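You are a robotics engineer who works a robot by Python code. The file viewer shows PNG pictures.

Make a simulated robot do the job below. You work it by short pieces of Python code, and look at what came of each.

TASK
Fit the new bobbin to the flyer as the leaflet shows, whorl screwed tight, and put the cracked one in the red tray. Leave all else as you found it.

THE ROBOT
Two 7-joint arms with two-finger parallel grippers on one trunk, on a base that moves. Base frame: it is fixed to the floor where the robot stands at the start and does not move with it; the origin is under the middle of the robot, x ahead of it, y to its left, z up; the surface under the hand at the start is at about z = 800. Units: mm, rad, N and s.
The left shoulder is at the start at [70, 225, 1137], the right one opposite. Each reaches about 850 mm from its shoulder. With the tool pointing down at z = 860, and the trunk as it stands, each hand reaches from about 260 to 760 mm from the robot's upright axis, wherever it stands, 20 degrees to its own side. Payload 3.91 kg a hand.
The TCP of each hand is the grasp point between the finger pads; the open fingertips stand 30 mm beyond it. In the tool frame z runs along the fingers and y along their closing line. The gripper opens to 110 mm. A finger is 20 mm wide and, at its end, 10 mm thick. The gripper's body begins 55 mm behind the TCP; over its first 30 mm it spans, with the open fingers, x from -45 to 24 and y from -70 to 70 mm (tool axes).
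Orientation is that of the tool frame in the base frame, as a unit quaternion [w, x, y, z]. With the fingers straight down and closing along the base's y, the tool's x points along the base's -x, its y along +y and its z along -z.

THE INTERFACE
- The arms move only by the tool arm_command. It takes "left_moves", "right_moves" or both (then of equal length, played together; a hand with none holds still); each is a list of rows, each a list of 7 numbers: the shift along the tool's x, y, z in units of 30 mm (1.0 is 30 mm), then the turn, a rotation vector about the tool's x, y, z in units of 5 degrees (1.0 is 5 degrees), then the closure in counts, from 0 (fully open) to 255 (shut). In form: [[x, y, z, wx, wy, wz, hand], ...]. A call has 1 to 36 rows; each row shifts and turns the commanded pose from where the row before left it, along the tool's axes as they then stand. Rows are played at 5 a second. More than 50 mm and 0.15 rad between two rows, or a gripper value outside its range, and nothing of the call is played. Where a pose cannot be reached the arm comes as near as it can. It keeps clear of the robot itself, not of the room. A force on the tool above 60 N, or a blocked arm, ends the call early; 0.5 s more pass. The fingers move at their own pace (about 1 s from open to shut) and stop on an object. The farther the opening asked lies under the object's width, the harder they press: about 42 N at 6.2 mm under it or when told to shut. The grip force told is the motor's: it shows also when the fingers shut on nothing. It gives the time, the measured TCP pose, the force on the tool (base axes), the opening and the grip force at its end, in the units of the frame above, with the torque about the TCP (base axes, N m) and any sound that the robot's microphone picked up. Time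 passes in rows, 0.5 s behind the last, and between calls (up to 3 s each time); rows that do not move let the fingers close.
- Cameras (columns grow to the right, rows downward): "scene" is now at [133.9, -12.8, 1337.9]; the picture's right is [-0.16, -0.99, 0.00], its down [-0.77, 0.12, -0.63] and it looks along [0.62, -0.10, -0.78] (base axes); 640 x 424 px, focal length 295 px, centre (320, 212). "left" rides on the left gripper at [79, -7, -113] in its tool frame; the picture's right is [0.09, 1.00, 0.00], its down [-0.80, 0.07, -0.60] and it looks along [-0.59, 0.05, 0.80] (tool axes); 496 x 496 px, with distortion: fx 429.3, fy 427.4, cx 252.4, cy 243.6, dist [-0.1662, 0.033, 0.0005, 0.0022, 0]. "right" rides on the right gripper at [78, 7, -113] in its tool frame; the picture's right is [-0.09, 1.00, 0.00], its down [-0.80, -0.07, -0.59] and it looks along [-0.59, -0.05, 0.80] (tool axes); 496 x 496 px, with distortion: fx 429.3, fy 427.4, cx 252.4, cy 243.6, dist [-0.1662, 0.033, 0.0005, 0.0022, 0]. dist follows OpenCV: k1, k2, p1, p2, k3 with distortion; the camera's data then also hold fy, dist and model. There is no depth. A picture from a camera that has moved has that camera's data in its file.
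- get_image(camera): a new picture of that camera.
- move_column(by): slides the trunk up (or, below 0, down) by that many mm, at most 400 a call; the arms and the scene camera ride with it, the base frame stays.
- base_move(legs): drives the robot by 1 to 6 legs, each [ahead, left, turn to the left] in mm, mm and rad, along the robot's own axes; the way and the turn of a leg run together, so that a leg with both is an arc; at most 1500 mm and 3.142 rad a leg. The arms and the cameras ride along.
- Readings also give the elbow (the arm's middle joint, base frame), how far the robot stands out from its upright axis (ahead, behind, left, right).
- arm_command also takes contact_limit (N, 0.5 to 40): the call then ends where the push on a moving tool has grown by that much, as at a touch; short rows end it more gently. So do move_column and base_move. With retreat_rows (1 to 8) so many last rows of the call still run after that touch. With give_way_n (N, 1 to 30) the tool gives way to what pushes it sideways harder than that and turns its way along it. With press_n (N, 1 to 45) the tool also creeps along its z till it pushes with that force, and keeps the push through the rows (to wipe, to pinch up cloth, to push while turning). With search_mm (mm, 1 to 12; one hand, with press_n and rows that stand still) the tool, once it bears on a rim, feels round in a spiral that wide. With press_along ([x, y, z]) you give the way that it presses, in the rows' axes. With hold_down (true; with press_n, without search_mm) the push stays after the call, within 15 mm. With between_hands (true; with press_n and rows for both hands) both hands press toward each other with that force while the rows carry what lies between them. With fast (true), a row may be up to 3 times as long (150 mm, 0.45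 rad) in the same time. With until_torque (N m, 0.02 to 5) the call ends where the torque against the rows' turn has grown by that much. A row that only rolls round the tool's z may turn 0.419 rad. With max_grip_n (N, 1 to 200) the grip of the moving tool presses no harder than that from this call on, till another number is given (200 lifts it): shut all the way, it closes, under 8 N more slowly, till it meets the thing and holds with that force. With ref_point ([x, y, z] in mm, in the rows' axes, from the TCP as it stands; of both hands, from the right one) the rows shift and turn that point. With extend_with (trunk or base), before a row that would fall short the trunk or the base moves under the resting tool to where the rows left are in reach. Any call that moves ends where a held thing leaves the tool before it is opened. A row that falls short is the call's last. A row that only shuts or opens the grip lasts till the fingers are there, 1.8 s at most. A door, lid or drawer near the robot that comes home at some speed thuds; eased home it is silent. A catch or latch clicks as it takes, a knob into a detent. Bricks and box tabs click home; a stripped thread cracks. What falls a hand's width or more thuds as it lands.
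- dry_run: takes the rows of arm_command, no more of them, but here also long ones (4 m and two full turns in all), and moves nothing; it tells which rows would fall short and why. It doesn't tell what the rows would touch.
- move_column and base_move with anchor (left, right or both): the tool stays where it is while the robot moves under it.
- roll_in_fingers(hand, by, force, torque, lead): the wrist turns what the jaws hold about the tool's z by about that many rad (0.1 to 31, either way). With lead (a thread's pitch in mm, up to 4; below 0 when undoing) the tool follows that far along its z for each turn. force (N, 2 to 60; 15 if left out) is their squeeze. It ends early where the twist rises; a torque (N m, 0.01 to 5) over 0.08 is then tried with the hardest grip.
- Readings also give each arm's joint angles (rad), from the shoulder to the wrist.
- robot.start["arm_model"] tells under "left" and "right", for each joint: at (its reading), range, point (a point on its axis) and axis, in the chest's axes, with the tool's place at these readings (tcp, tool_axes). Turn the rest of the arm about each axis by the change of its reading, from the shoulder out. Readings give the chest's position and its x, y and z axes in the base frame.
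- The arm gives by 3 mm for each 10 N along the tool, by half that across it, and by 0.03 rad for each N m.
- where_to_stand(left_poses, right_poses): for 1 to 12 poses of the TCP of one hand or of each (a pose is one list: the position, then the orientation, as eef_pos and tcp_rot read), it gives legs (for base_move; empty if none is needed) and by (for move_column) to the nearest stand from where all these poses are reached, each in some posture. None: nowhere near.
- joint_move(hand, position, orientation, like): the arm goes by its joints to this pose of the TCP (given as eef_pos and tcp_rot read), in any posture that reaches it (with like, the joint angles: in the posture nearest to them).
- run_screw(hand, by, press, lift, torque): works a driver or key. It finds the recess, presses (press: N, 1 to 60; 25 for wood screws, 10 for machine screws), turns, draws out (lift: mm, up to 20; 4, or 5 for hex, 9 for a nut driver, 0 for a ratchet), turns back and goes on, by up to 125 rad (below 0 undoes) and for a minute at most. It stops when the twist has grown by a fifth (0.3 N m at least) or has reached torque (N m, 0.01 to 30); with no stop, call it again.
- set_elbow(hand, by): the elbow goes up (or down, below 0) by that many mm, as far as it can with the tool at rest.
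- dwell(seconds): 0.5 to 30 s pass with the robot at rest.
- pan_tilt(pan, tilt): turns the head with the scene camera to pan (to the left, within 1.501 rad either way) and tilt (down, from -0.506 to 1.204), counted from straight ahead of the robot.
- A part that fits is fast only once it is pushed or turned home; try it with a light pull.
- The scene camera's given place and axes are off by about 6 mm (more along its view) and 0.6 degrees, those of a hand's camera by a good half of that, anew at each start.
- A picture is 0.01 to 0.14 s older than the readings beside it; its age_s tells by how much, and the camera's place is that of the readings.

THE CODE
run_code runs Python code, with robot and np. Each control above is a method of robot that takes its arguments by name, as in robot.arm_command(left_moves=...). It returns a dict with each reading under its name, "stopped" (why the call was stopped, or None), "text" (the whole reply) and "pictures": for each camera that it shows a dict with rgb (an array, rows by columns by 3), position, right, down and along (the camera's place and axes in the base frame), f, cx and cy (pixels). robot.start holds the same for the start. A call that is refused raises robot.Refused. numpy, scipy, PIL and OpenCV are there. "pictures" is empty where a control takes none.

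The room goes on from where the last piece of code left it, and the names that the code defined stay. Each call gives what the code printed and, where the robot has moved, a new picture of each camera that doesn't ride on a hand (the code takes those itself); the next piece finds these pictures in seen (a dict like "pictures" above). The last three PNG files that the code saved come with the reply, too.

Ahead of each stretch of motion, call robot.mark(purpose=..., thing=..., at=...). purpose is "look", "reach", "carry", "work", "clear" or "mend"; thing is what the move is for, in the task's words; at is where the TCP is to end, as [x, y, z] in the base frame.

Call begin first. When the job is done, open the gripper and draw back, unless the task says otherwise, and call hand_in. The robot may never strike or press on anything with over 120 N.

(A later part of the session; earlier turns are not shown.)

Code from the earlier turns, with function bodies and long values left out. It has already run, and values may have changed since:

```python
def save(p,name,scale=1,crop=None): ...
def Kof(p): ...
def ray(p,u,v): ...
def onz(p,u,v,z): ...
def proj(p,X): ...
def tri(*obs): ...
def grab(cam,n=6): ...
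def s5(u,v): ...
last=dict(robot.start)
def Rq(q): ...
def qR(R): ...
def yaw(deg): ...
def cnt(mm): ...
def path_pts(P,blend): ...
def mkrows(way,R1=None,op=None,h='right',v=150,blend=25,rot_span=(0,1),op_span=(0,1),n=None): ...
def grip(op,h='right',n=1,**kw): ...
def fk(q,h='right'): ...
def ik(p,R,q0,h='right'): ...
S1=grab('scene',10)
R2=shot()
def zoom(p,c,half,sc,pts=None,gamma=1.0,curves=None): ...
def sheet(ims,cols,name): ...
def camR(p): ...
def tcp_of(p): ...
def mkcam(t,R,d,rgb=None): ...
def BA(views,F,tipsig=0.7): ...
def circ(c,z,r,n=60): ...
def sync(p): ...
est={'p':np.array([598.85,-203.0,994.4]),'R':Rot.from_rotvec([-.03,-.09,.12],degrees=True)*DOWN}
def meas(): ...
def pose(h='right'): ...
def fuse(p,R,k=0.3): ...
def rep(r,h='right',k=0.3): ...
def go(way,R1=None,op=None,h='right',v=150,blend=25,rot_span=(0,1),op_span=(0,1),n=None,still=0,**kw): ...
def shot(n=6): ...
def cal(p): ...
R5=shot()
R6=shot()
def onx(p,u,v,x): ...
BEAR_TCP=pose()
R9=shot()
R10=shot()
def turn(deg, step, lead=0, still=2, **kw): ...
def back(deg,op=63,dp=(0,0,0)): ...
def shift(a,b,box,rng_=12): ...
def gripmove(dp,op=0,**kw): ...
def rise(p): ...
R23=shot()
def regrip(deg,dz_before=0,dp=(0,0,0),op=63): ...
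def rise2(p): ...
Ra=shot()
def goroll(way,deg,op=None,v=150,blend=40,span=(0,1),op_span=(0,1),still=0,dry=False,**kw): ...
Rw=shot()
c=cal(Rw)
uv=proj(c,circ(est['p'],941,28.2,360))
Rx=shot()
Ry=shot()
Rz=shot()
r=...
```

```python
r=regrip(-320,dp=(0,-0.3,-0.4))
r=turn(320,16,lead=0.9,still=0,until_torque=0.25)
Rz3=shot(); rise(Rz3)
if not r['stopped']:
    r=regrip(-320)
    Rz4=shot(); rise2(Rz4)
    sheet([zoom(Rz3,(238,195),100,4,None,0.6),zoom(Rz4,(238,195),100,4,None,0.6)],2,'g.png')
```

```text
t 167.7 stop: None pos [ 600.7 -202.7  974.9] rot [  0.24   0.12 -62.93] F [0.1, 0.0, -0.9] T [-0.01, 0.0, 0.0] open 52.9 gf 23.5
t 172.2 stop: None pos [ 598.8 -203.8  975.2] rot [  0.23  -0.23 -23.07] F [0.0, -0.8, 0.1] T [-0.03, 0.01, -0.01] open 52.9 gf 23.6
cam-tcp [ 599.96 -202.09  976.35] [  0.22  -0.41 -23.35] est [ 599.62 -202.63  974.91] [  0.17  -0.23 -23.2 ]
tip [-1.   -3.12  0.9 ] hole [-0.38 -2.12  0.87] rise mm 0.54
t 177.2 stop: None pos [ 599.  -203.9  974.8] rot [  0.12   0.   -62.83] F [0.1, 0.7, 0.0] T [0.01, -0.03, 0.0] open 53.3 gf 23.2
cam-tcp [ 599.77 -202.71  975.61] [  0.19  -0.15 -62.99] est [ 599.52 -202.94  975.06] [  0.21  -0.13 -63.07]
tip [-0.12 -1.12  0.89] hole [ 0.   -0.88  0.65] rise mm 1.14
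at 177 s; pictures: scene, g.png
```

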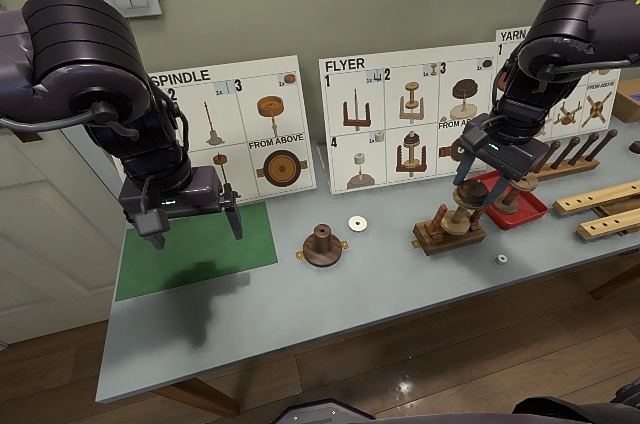

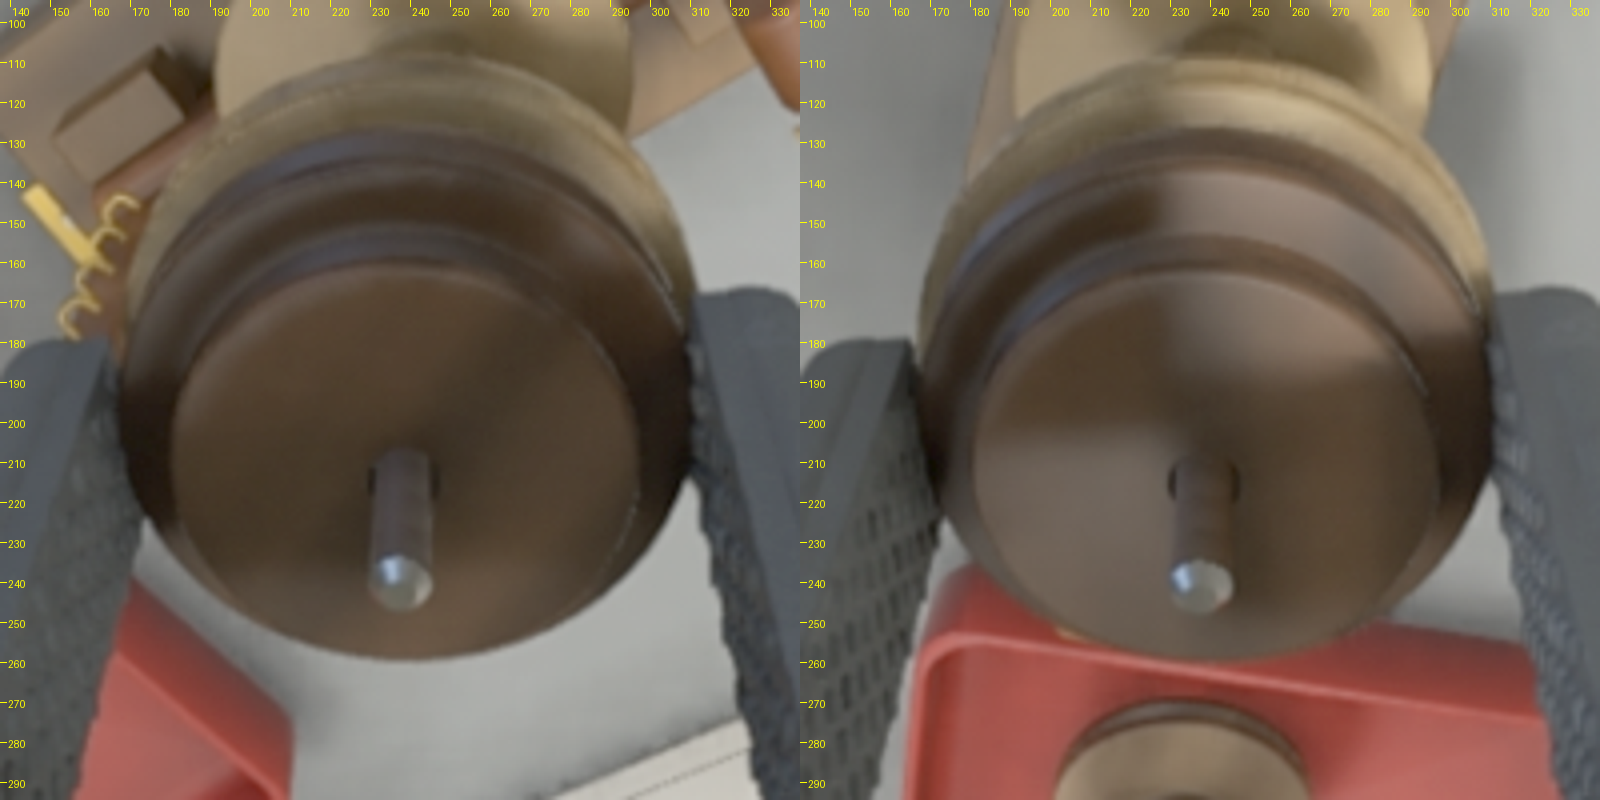

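```python
r=turn(150,13,lead=0.9,still=0,until_torque=0.25)
if not r['stopped']:
    r=turn(170,5,lead=0.9,still=0,until_torque=0.45)
print(r['text'])
Rz5=shot(); rise(Rz5); save(Rz5,'r.png',2)
```

```text
t 180.1 stop: None pos [ 598.7 -203.6  975.2] rot [ -0.31  -0.15 146.9 ] F [-0.2, 0.4, -0.5] T [0.02, -0.04, 0.02] open 53.3 gf 23.4
t 183.3 stop: stopped in row 12 (right hand): the torque grew by the amount asked; the commanded pose is now the measured one pos [ 600.5 -204.5  975.2] rot [-0.13  0.13 93.56] F [0.7, 0.4, -0.6] T [0.0, 0.02, 0.0] open 52.3 gf 24.0
    {'stopped in row 12 (right hand)': 'the torque grew by the amount asked; the commanded pose is now the measured one'}
t: 183.3
left_eef_pos: [572.0, 277.7, 982.3]
left_tcp_rot: [-0.001, 0.002, 1.0, 0.001]
left_force: [0.6, 0.7, -1.1]
left_wrist_torque: [0.03, 0.02, -0.03]
left_opening: 109.8
left_grip_force: 0.0
left_joint angles: [2.117, 0.653, -1.838, 1.998, -1.461, 0.419, 2.882]
left_elbow: [436.6, 537.1, 1262.4]
right_eef_pos: [600.5, -204.5, 975.2]
right_tcp_rot: [0.001, 0.729, -0.685, 0.001]
right_force: [0.7, 0.4, -0.6]
right_wrist_torque: [0.0, 0.02, 0.0]
right_opening: 52.3
right_grip_force: 24.0
right_joint angles: [-0.487, 2.274, 0.449, 1.876, -1.22, 0.527, 0.663]
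right_elbow: [323.6, -300.5, 1305.0]
right joints allow a turn about the tool's z of: [2.269, -3.84]
trunk travel left (down, up): [-632.0, 308.0]
robot x, y, heading: [147.9, 149.1, -0.004]
stands out: [511.0, 265.0, 461.0, 530.0]
chest position: [152.2, 145.5, 1136.4]
chest axes: [[1.0, -0.0048, -0.0041], [0.0048, 1.0, 0.0009], [0.0041, -0.001, 1.0]]
head pan, tilt: [-0.157, 0.887]
stopped in row 12 (right hand): the torque grew by the amount asked; the commanded pose is now the measured one
cam-tcp [ 600.43 -203.21  975.35] [ 0.25  0.06 93.41] est [ 600.3  -203.97  975.12] [ 0.03  0.09 93.53]
tip [-1.62 -2.5   0.74] hole [-5.88  9.88  0.55] rise mm 6.69
at 183 s; pictures: scene, r.png
```

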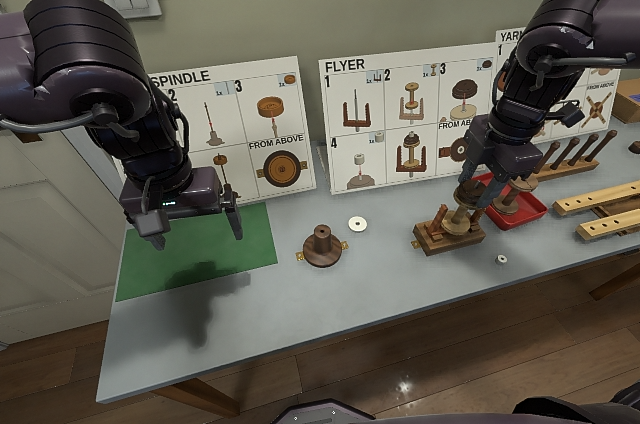

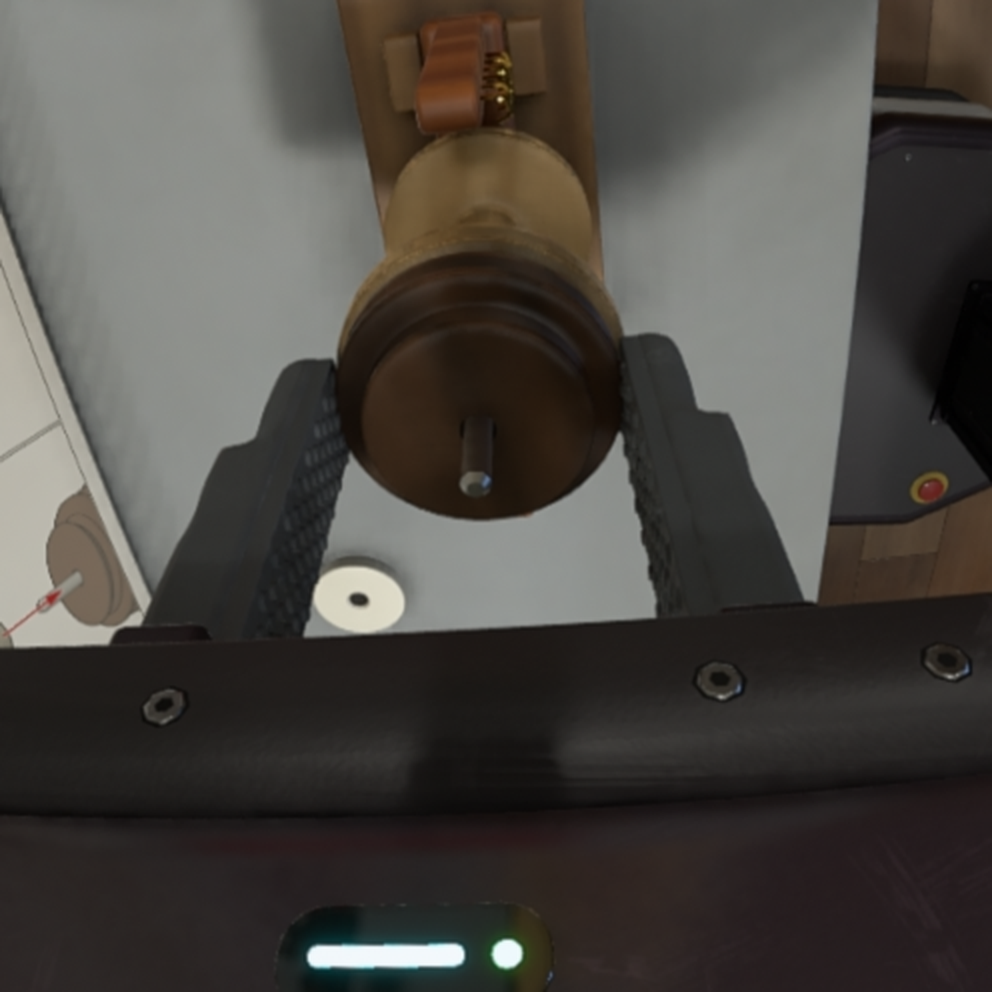

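```python
robot.mark(purpose='clear',thing='whorl, screwed tight',at=[600,-203.5,975])
grip(66)
Rz6=shot()
B=BEAR_TCP[0]
robot.mark(purpose='reach',thing='bearing',at=[521.6,-286,834.7])
p,_=pose()
r=go([[p[0],p[1],1032],[B[0],B[1],1025],[B[0],B[1],860]],yaw(0),op=36,v=170,blend=40,rot_span=(0.05,0.8),op_span=(0.4,0.8),still=1)
Rz7=shot(); c=cal(Rz7)
sheet([zoom(q_,(238,185),60,6,None,0.6,[proj(q_,circ(q_['tcp'],z,r_)) for z,r_ in [(814,3.4),(814,9),(802,9)]]) for q_ in (cal(R9),c)],2,'g.png')
```

```text
t 184.1 stop: None pos [ 600.1 -202.4  975.9] rot [-0.    0.13 94.13] F [-0.1, 0.7, 0.6] T [0.0, 0.01, -0.04] open 66.0 gf 0.1
    {'left_mean force': [0.07, 0.06, -0.15], 'right_mean force': [-0.2, -0.29, -0.79]}
cam-tcp [ 600.53 -202.13  976.49] [ 0.34  0.1  93.95] est [ 600.31 -203.16  975.64] [ 0.1   0.1  93.77]
t 189.3 stop: None pos [ 523.4 -286.3  859.8] rot [0.   0.   0.11] F [-0.3, 0.6, -0.1] T [-0.02, 0.01, 0.0] open 36.4 gf 0.0
cam-tcp [ 522.84 -285.45  859.79] [ 0.1  -0.07 -0.04] est [ 522.24 -285.84  859.9 ] [ 0.03 -0.02  0.02]
at 189 s; pictures: scene, g.png
```

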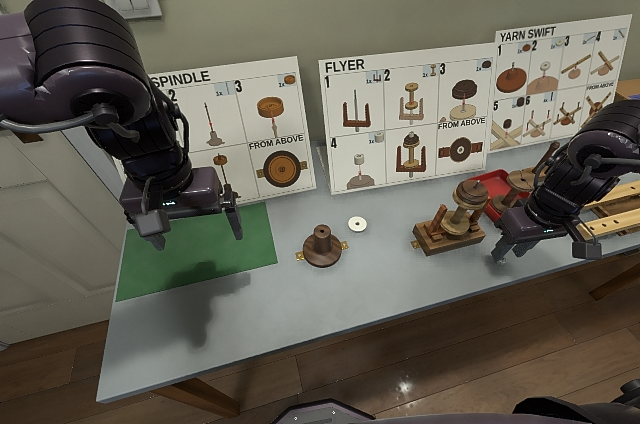

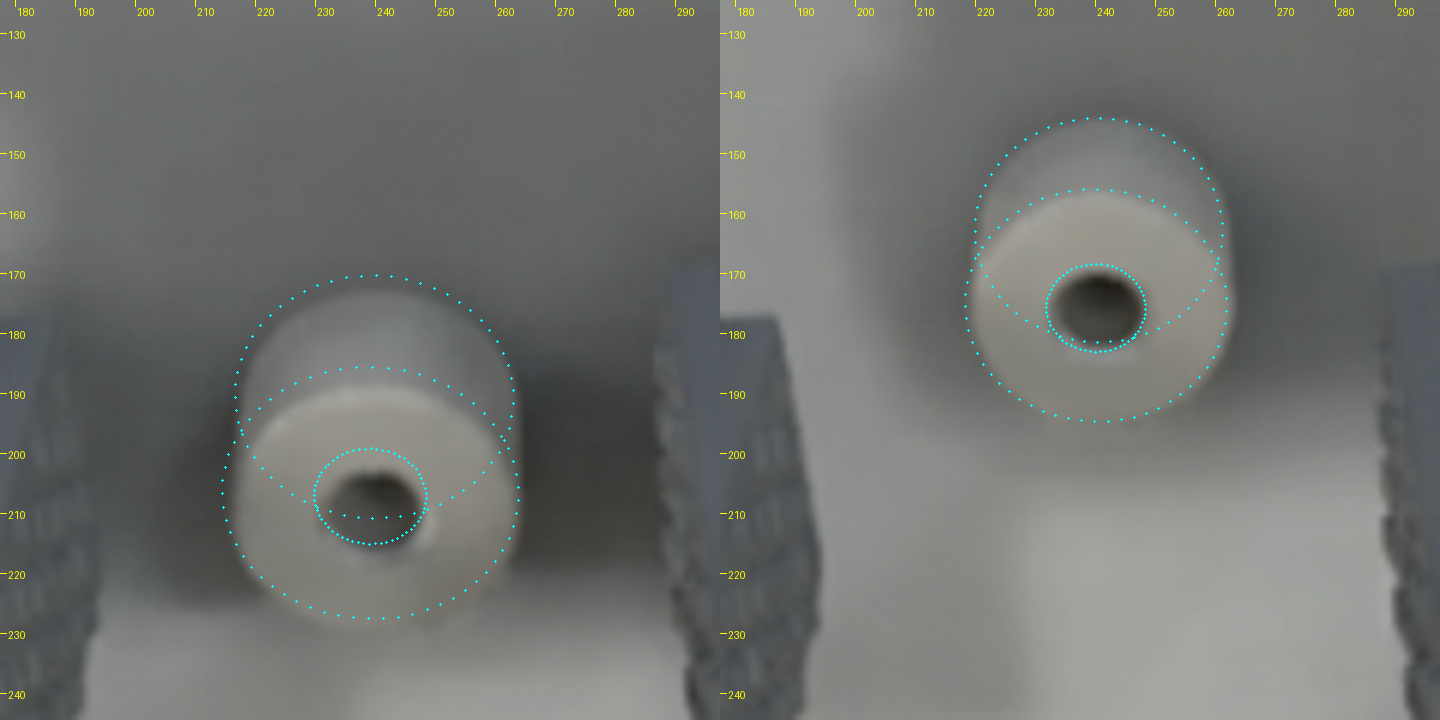

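```python
r=go([[522.0,-285.7,835.0]],yaw(0),op=30,v=45)
grip(0,max_grip_n=14)
Rz8=shot(); print(shift(R6,Rz8,(224,196,256,224)))
assert 15<last['right_opening']<19
robot.mark(purpose='carry',thing='bearing, onto the flyer shaft',at=[599,-203.2,994.5])
p,_=pose()
r=go([[p[0],p[1],1036],[598.9,-203.1,1022]],yaw(0),v=140,blend=60,still=2)
Rz9=shot(); c=cal(Rz9); print(shift(R6,Rz9,(224,196,256,224)))
sheet([zoom(q_,(240,160),85,5,None,0.6,[proj(q_,circ(q_['tcp'],z,r_)) for z,r_ in [(960.3,3),(960.3,20.2),(q_['tcp'][2]-20.7,3.4),(q_['tcp'][2]-20.7,9),(q_['tcp'][2]-32.7,9)]]) for q_ in (cal(R6),c)],2,'g.png')
```

```text
t 190.7 stop: None pos [ 523.3 -286.1  832.7] rot [ 0.   -0.23  0.11] F [-0.3, 0.2, -0.1] T [-0.02, 0.0, -0.01] open 30.0 gf 0.1
t 192.3 stop: None pos [ 522.4 -285.9  833.8] rot [-0.11 -0.23  0.  ] F [0.2, 0.5, 0.9] T [0.04, 0.03, -0.01] open 17.1 gf 11.8
    {'left_mean force': [-0.11, 0.24, -0.27], 'right_mean force': [-0.03, -0.02, 0.04]}
cam-tcp [ 522.68 -284.68  834.01] [-0.09 -0.29  0.  ] est [ 522.46 -285.55  833.28] [-0.05 -0.16  0.02]
[-0.5  -1.62  0.98]
t 196.0 stop: None pos [ 598.6 -201.6 1021.8] rot [-0.11 -0.23  0.  ] F [0.8, 0.6, -0.2] T [0.01, 0.02, 0.01] open 17.1 gf 11.5
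    {'left_mean force': [0.24, 0.15, 0.16], 'right_mean force': [0.35, 0.09, 0.28]}
cam-tcp [ 599.06 -201.86 1022.13] [-0.09 -0.23 -0.06] est [ 598.87 -202.45 1021.99] [-0.05 -0.11 -0.01]
[-0.25 -1.75  0.97]
at 196 s; pictures: scene, g.png
```

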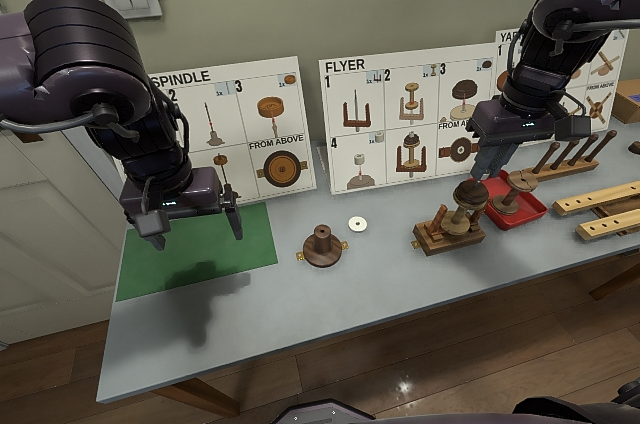

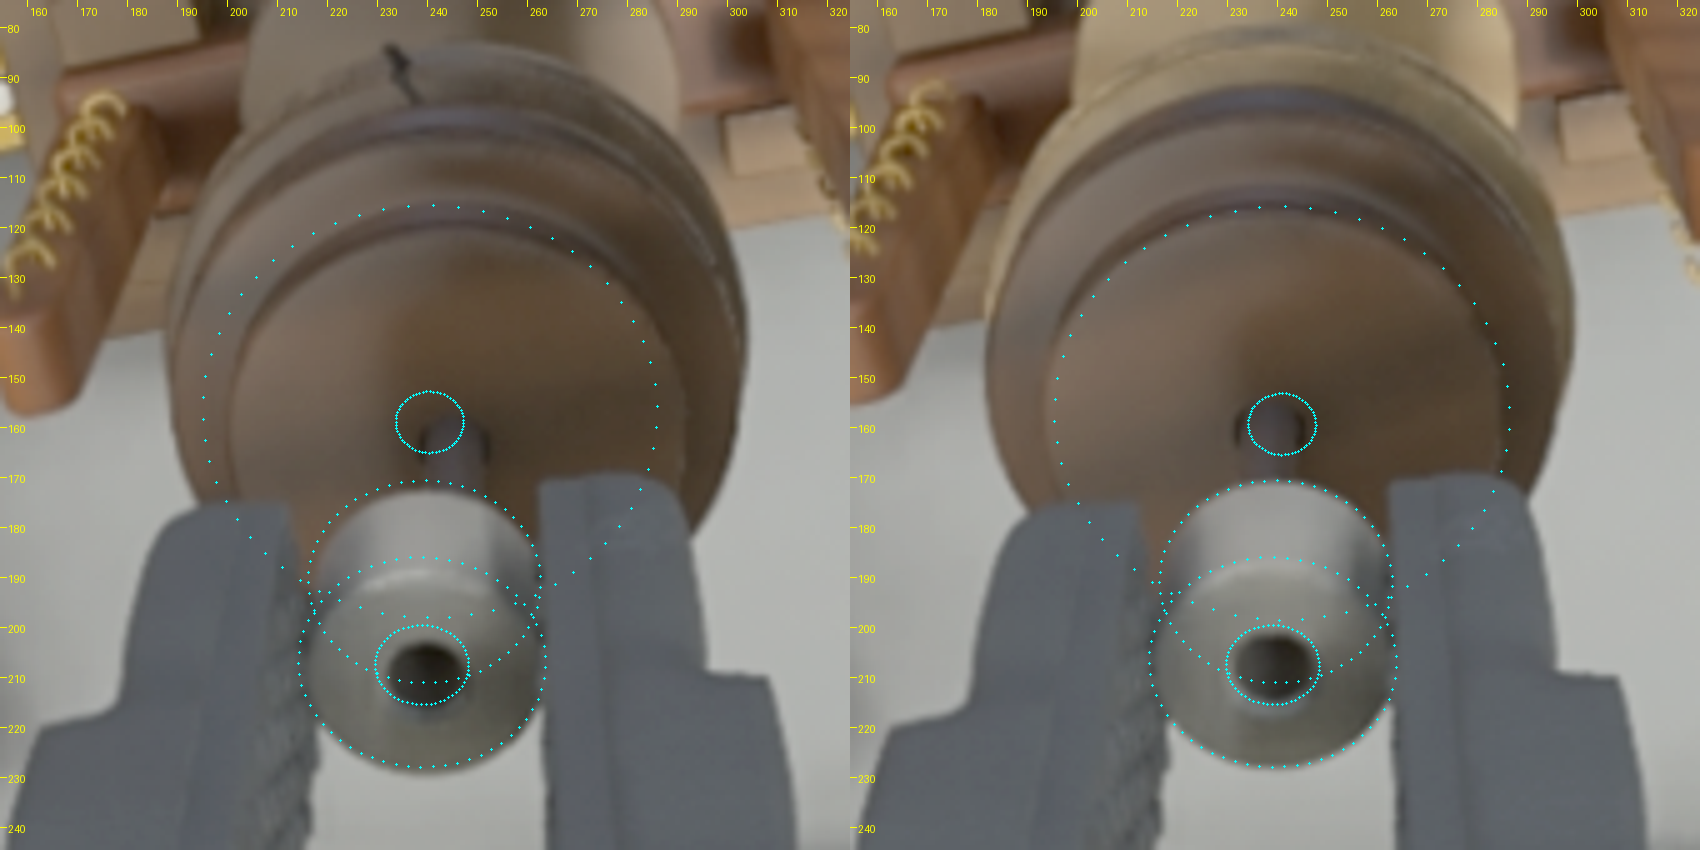

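```python
p,_=pose(); xy=p[:2]+[0.2,-0.85]
r=go([[*xy,1016],[*xy,989]],v=14,blend=3,contact_limit=4)
Ra1=shot()
sheet([zoom(R5,(240,190),60,6,None,0.6),zoom(Ra1,(240,190),60,6,None,0.6)],2,'g.png')
```

```text
t 198.5 stop: stopped in row 10 (right hand): the force on the tool changed by as much as was asked; the commanded pose now lies on the row's line, as far along as the tool got pos [ 597.6 -204.8 1012.1] rot [-0.11 -0.23  0.  ] F [-0.1, 0.2, 0.2] T [0.04, 0.02, -0.04] open 17.1 gf 11.5
    {'stopped in row 10 (right hand)': "the force on the tool changed by as much as was asked; the commanded pose now lies on the row's line, as far along as the tool got"}
cam-tcp [ 598.5  -204.12 1012.49] [-0.09 -0.21 -0.03] est [ 598.05 -204.4  1012.2 ] [-0.1  -0.21 -0.01]
at 198 s; pictures: scene, g.png
```

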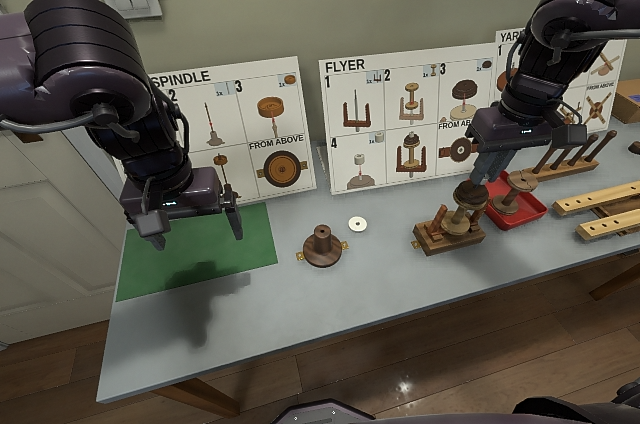

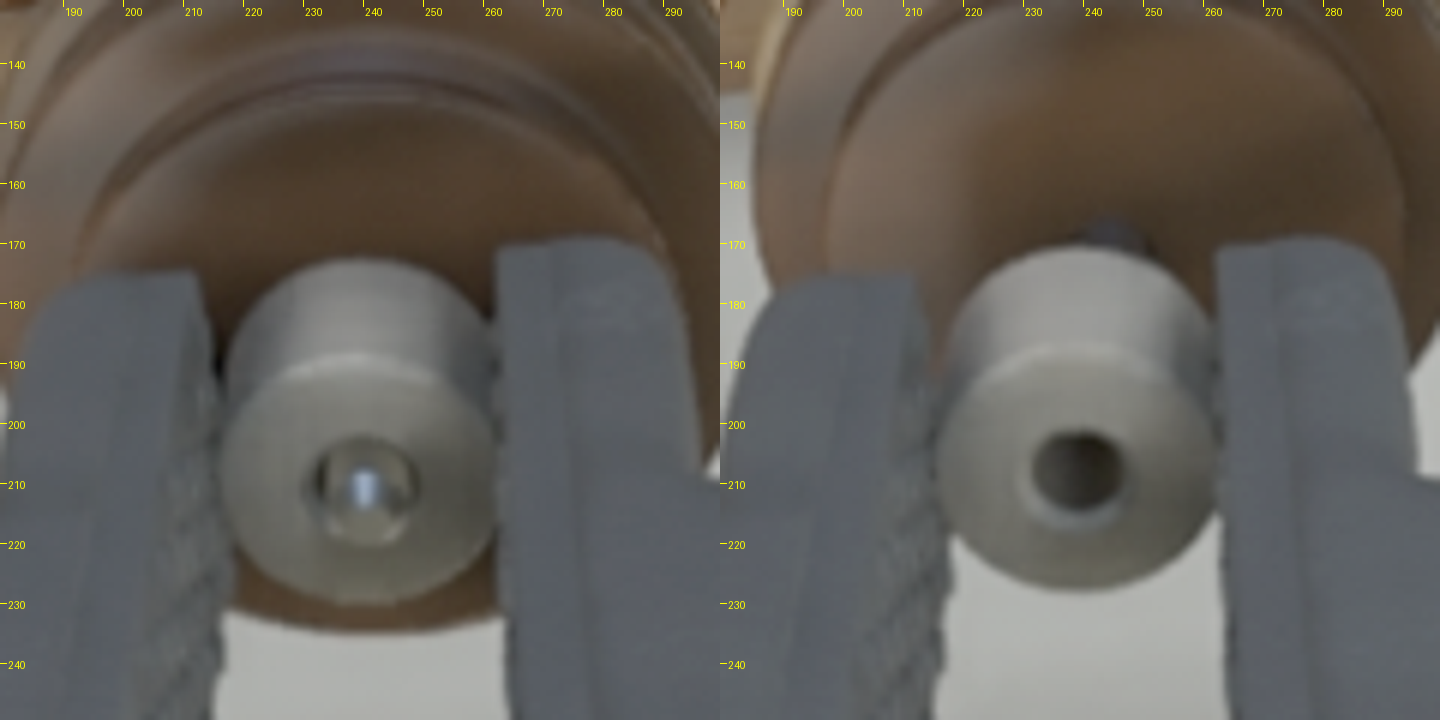

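```python
c=cal(Ra1)
off=np.array([1.3,2.1])
zoom(c,(242,165),70,7,None,0.55,[proj(c,circ(c['tcp'][:2]+off,z,r_)) for z,r_ in [(960.3,3),(960.3,20.2),(952.5,26.3),(943,26.3)]]+[proj(c,circ(c['tcp'],c['tcp'][2]-z,r_)) for z,r_ in [(20.7,9),(32.7,9)]]).save('g.png')
c=cal(R10)
zoom(c,(242,172),70,7,None,0.55,[proj(c,circ([599.39,-203.04],z,r_)) for z,r_ in [(960.3,3),(960.3,20.2),(952.5,26.3),(943,26.3),(976.3,2.5)]]).save('f.png')
```

```text
at 198 s; pictures: g.png, f.png
```

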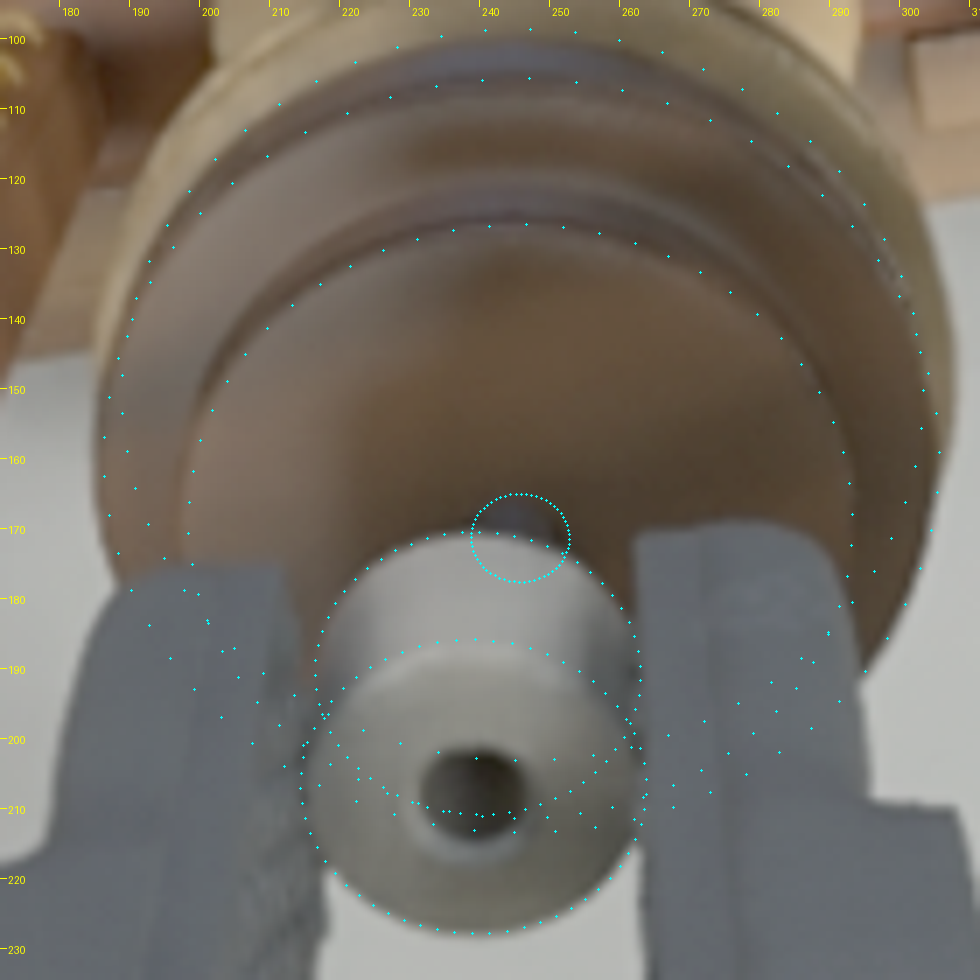

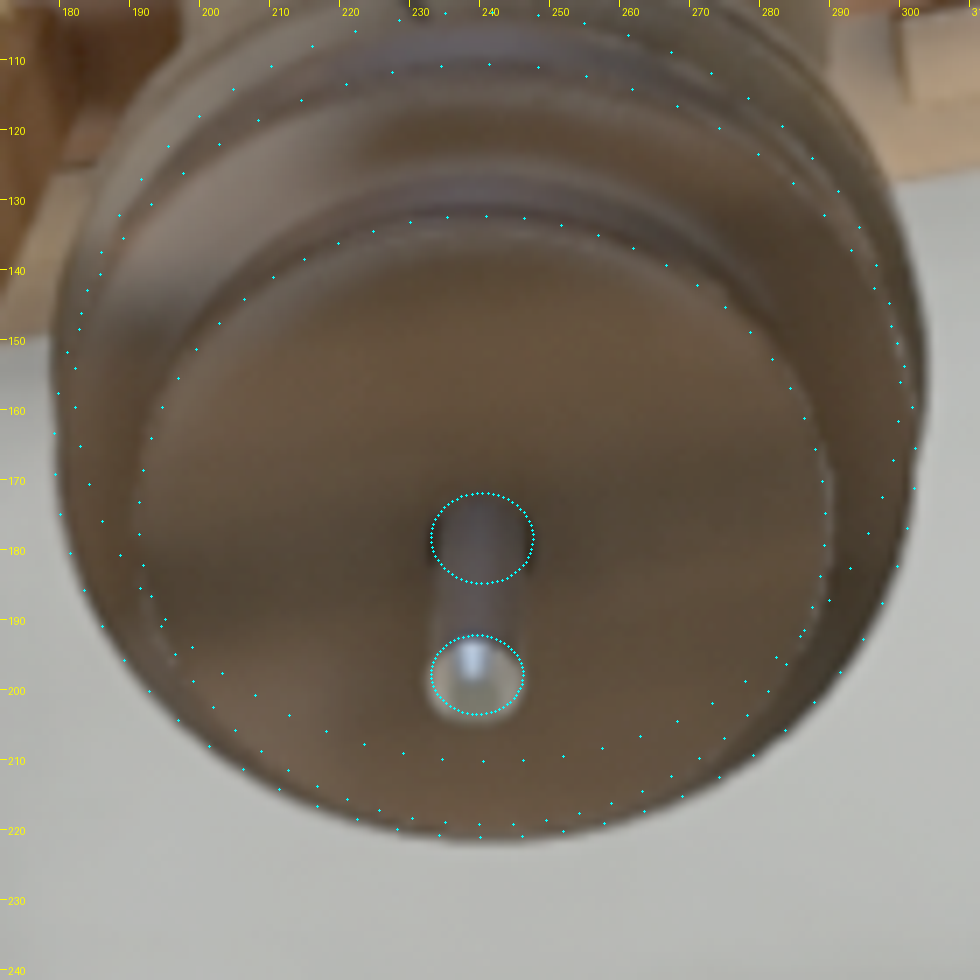

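```python
p,_=pose(); xy=p[:2]+[1.2,1.9]
r=go([[*xy,p[2]+0.3]],n=2)
Ra2=shot(); s=shift(Ra1,Ra2,(195,100,298,160)); print(s)
if abs(s[0]+4.7)<2.5 and abs(s[1]+2.5)<2.5:
    r=go([[*est['p'][:2],989]],v=14,contact_limit=5)
Ra3=shot()
sheet([zoom(R5,(240,190),60,6,None,0.6),zoom(Ra3,(240,190),60,6,None,0.6)],2,'g.png')
```

```text
t 199.2 stop: None pos [ 599.3 -203.8 1010.7] rot [-0.11 -0.23  0.  ] F [0.0, 0.7, 0.0] T [0.0, 0.01, -0.01] open 17.1 gf 12.1
cam-tcp [ 599.16 -200.44 1012.36] [-0.06 -0.19 -0.02] est [ 599.24 -200.44 1012.06] [-0.09 -0.21 -0.01]
[-5.12 -2.38  0.97]
t 201.8 stop: stopped in row 11 (right hand): the force on the tool changed by as much as was asked; the commanded pose now lies on the row's line, as far along as the tool got pos [ 599.6 -202.3  993.5] rot [-0.11 -0.34  0.  ] F [-0.4, -0.7, 0.6] T [0.0, 0.0, -0.08] open 17.1 gf 12.4
    {'stopped in row 11 (right hand)': "the force on the tool changed by as much as was asked; the commanded pose now lies on the row's line, as far along as the tool got"}
cam-tcp [ 597.74 -201.88  995.2 ] [-0.04 -0.22  0.08] est [ 599.08 -201.92  993.93] [-0.09 -0.29  0.02]
at 202 s; pictures: scene, g.png
```

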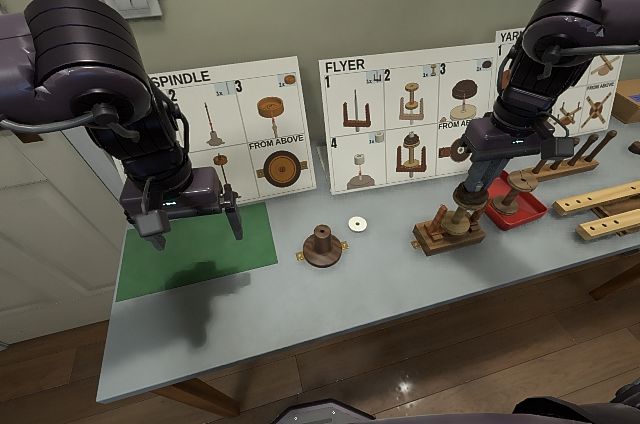

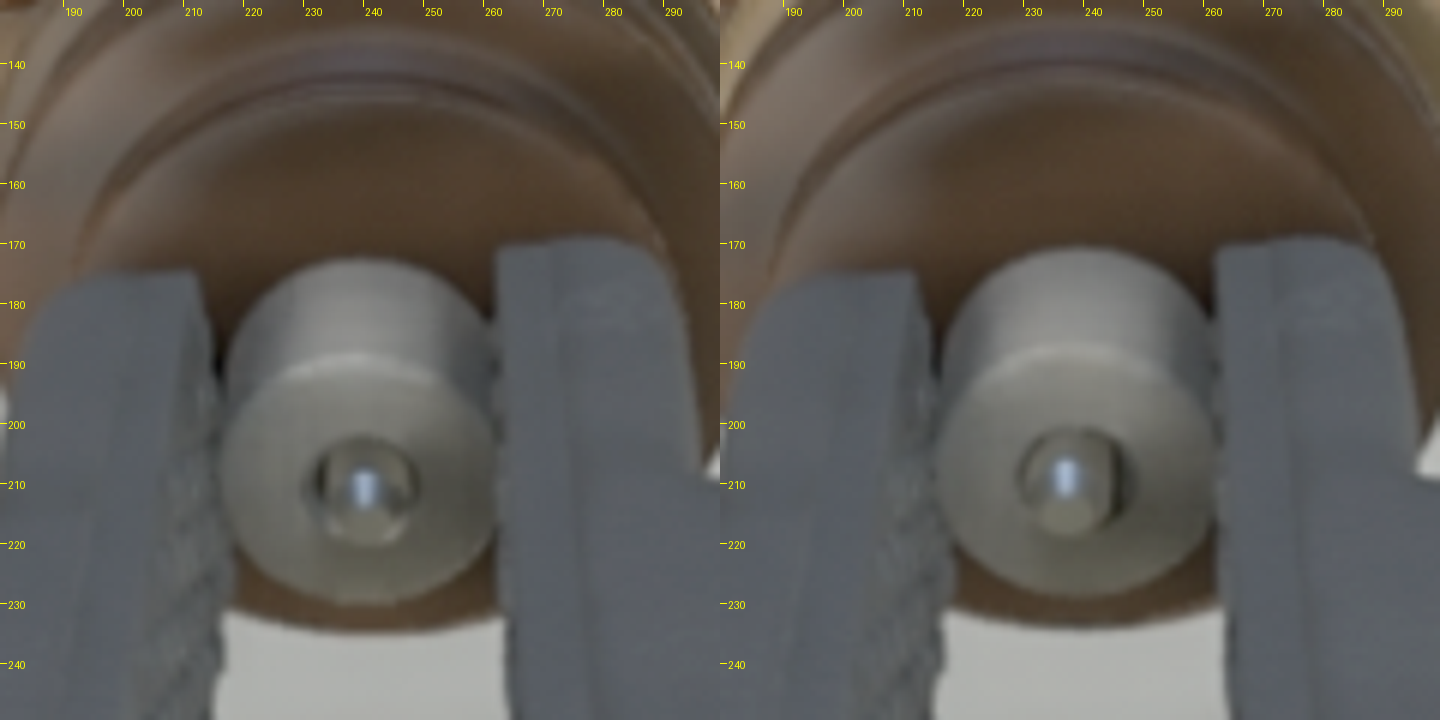

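```python
robot.mark(purpose='clear',thing='bearing, on the flyer',at=[499,-227,1065])
grip(40)
p,_=pose()
r=go([[p[0],p[1],1055],[499,-227,1065]],op=110,v=120,blend=30,op_span=(0.1,0.9))
Rb1=shot(); S7=grab('scene')
sheet([zoom(R2,(250,200),130,3,None,0.8),zoom(Rb1,(250,200),130,3,None,0.8)],2,'g.png')
sheet([zoom(S1,(470,205),75,5),zoom(S7,(470,205),75,5)],2,'s.png')
save(Rb1,'r.png',2)
```

```text
t 202.8 stop: None pos [ 599.2 -202.2  993.6] rot [-0.11 -0.23  0.  ] F [0.0, -0.1, 0.5] T [0.0, 0.01, 0.02] open 40.4 gf 0.1
    {'left_mean force': [0.07, -0.02, 0.09], 'right_mean force': [0.1, -0.21, 0.53]}
t 205.1 stop: None pos [ 499.1 -228.3 1063.8] rot [ 0.   -0.23  0.11] F [-0.8, -0.2, 0.5] T [-0.01, 0.03, 0.0] open 109.7 gf 0.1
cam-tcp [ 499.67 -227.34 1064.9 ] [ 0.03 -0.07  0.23] est [ 499.19 -227.38 1064.7 ] [-0.05 -0.21  0.09]
at 205 s; pictures: scene, g.png, s.png, r.png
```

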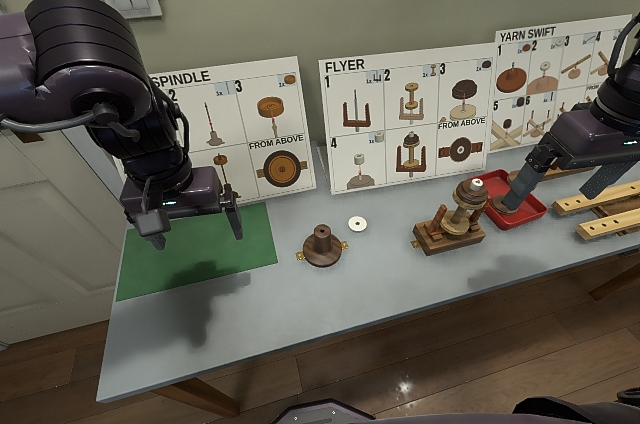

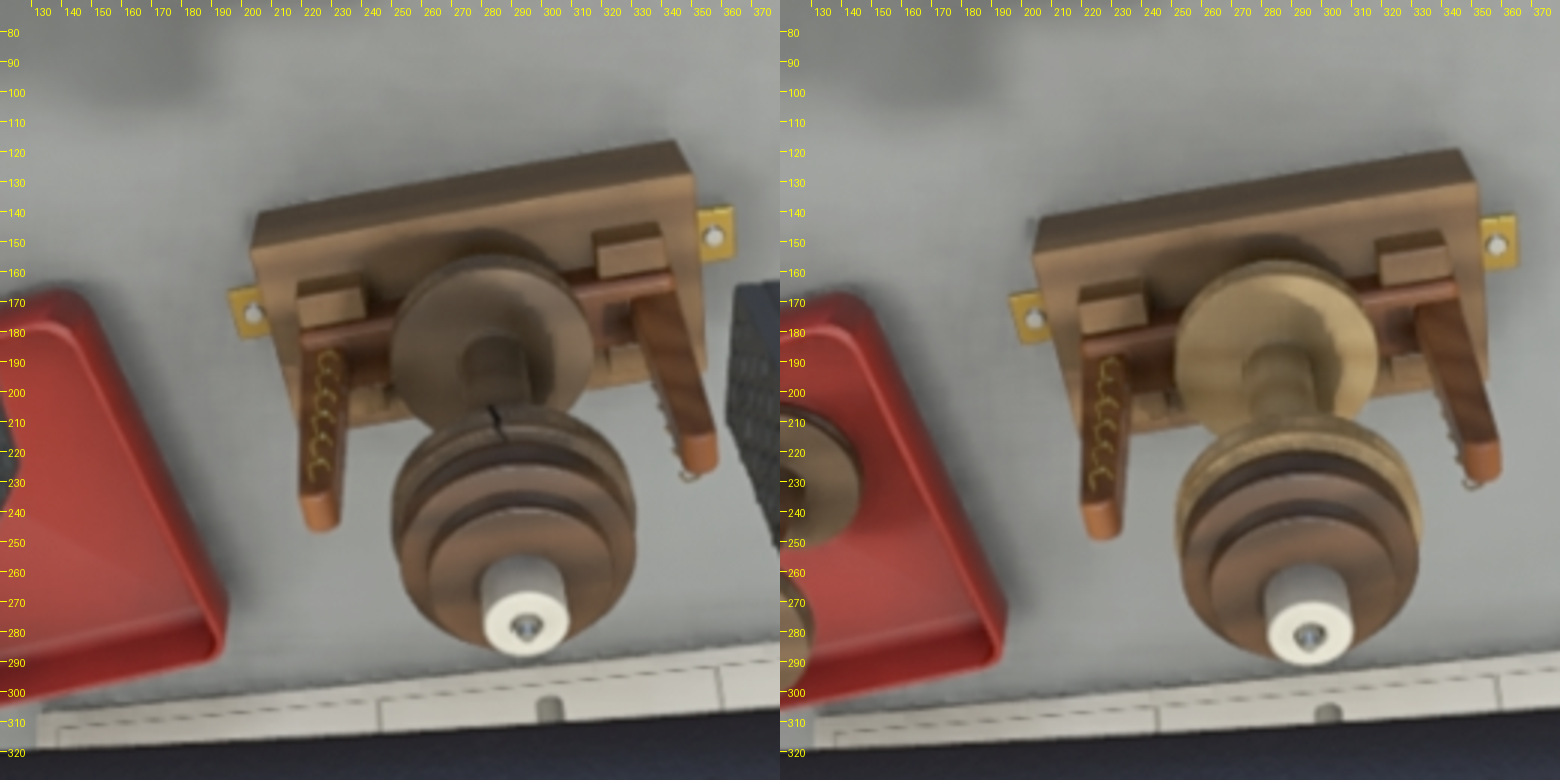

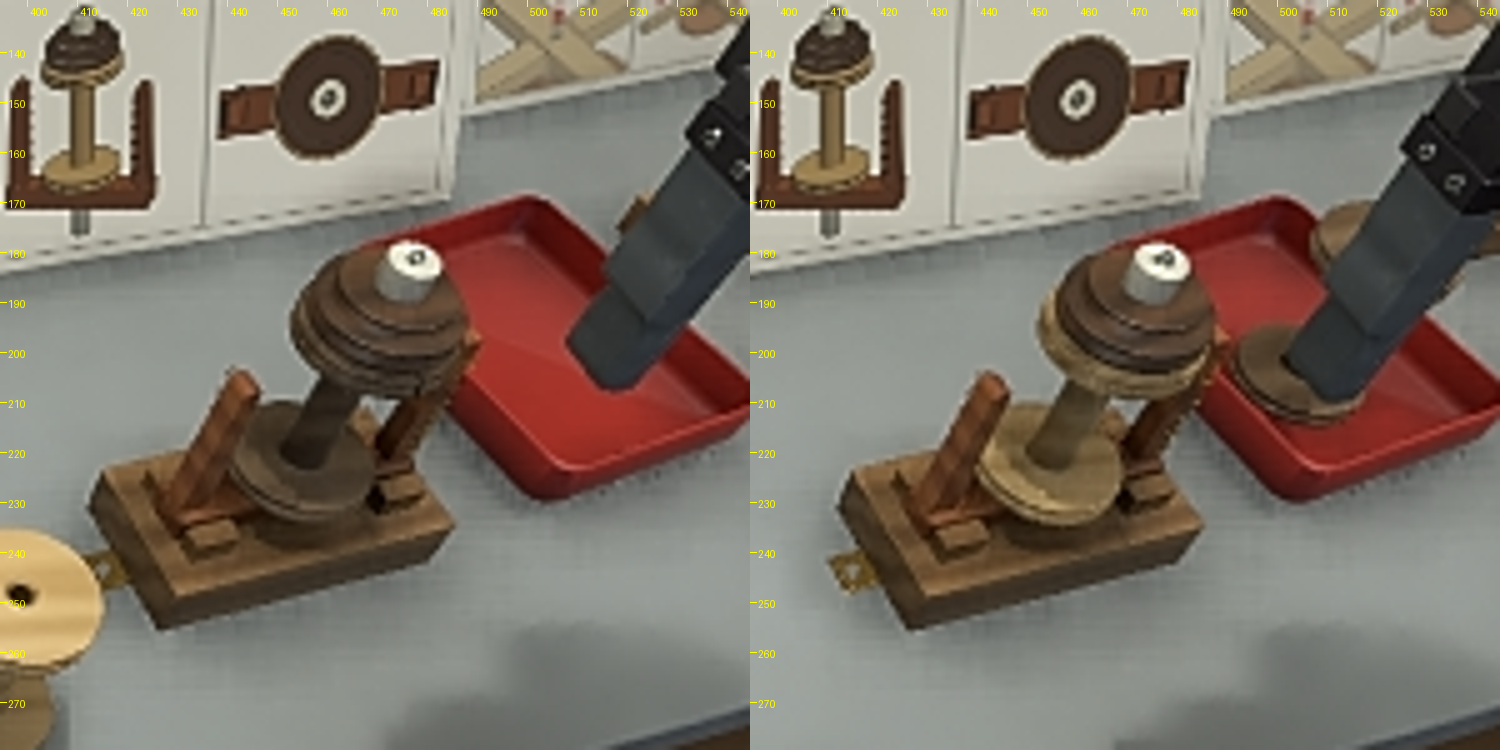

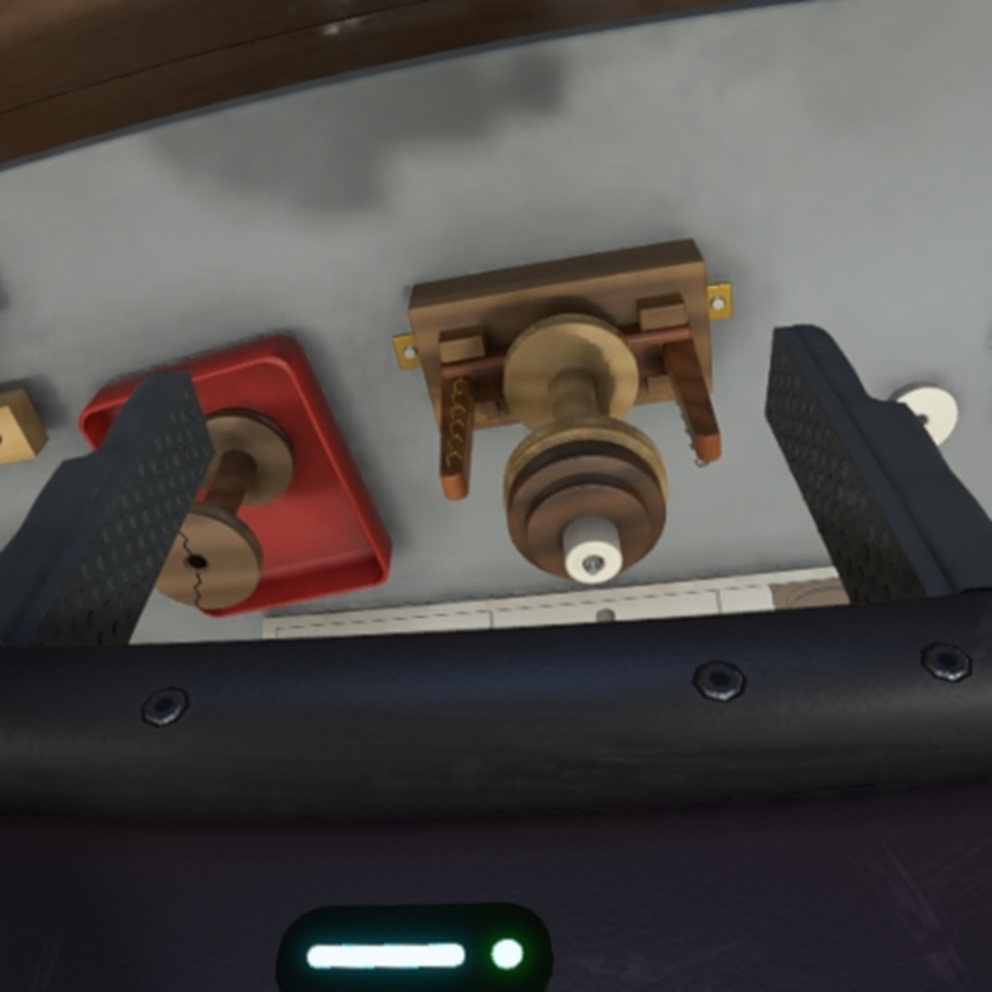

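Request:
hand_in()

```text
Handed in.
```

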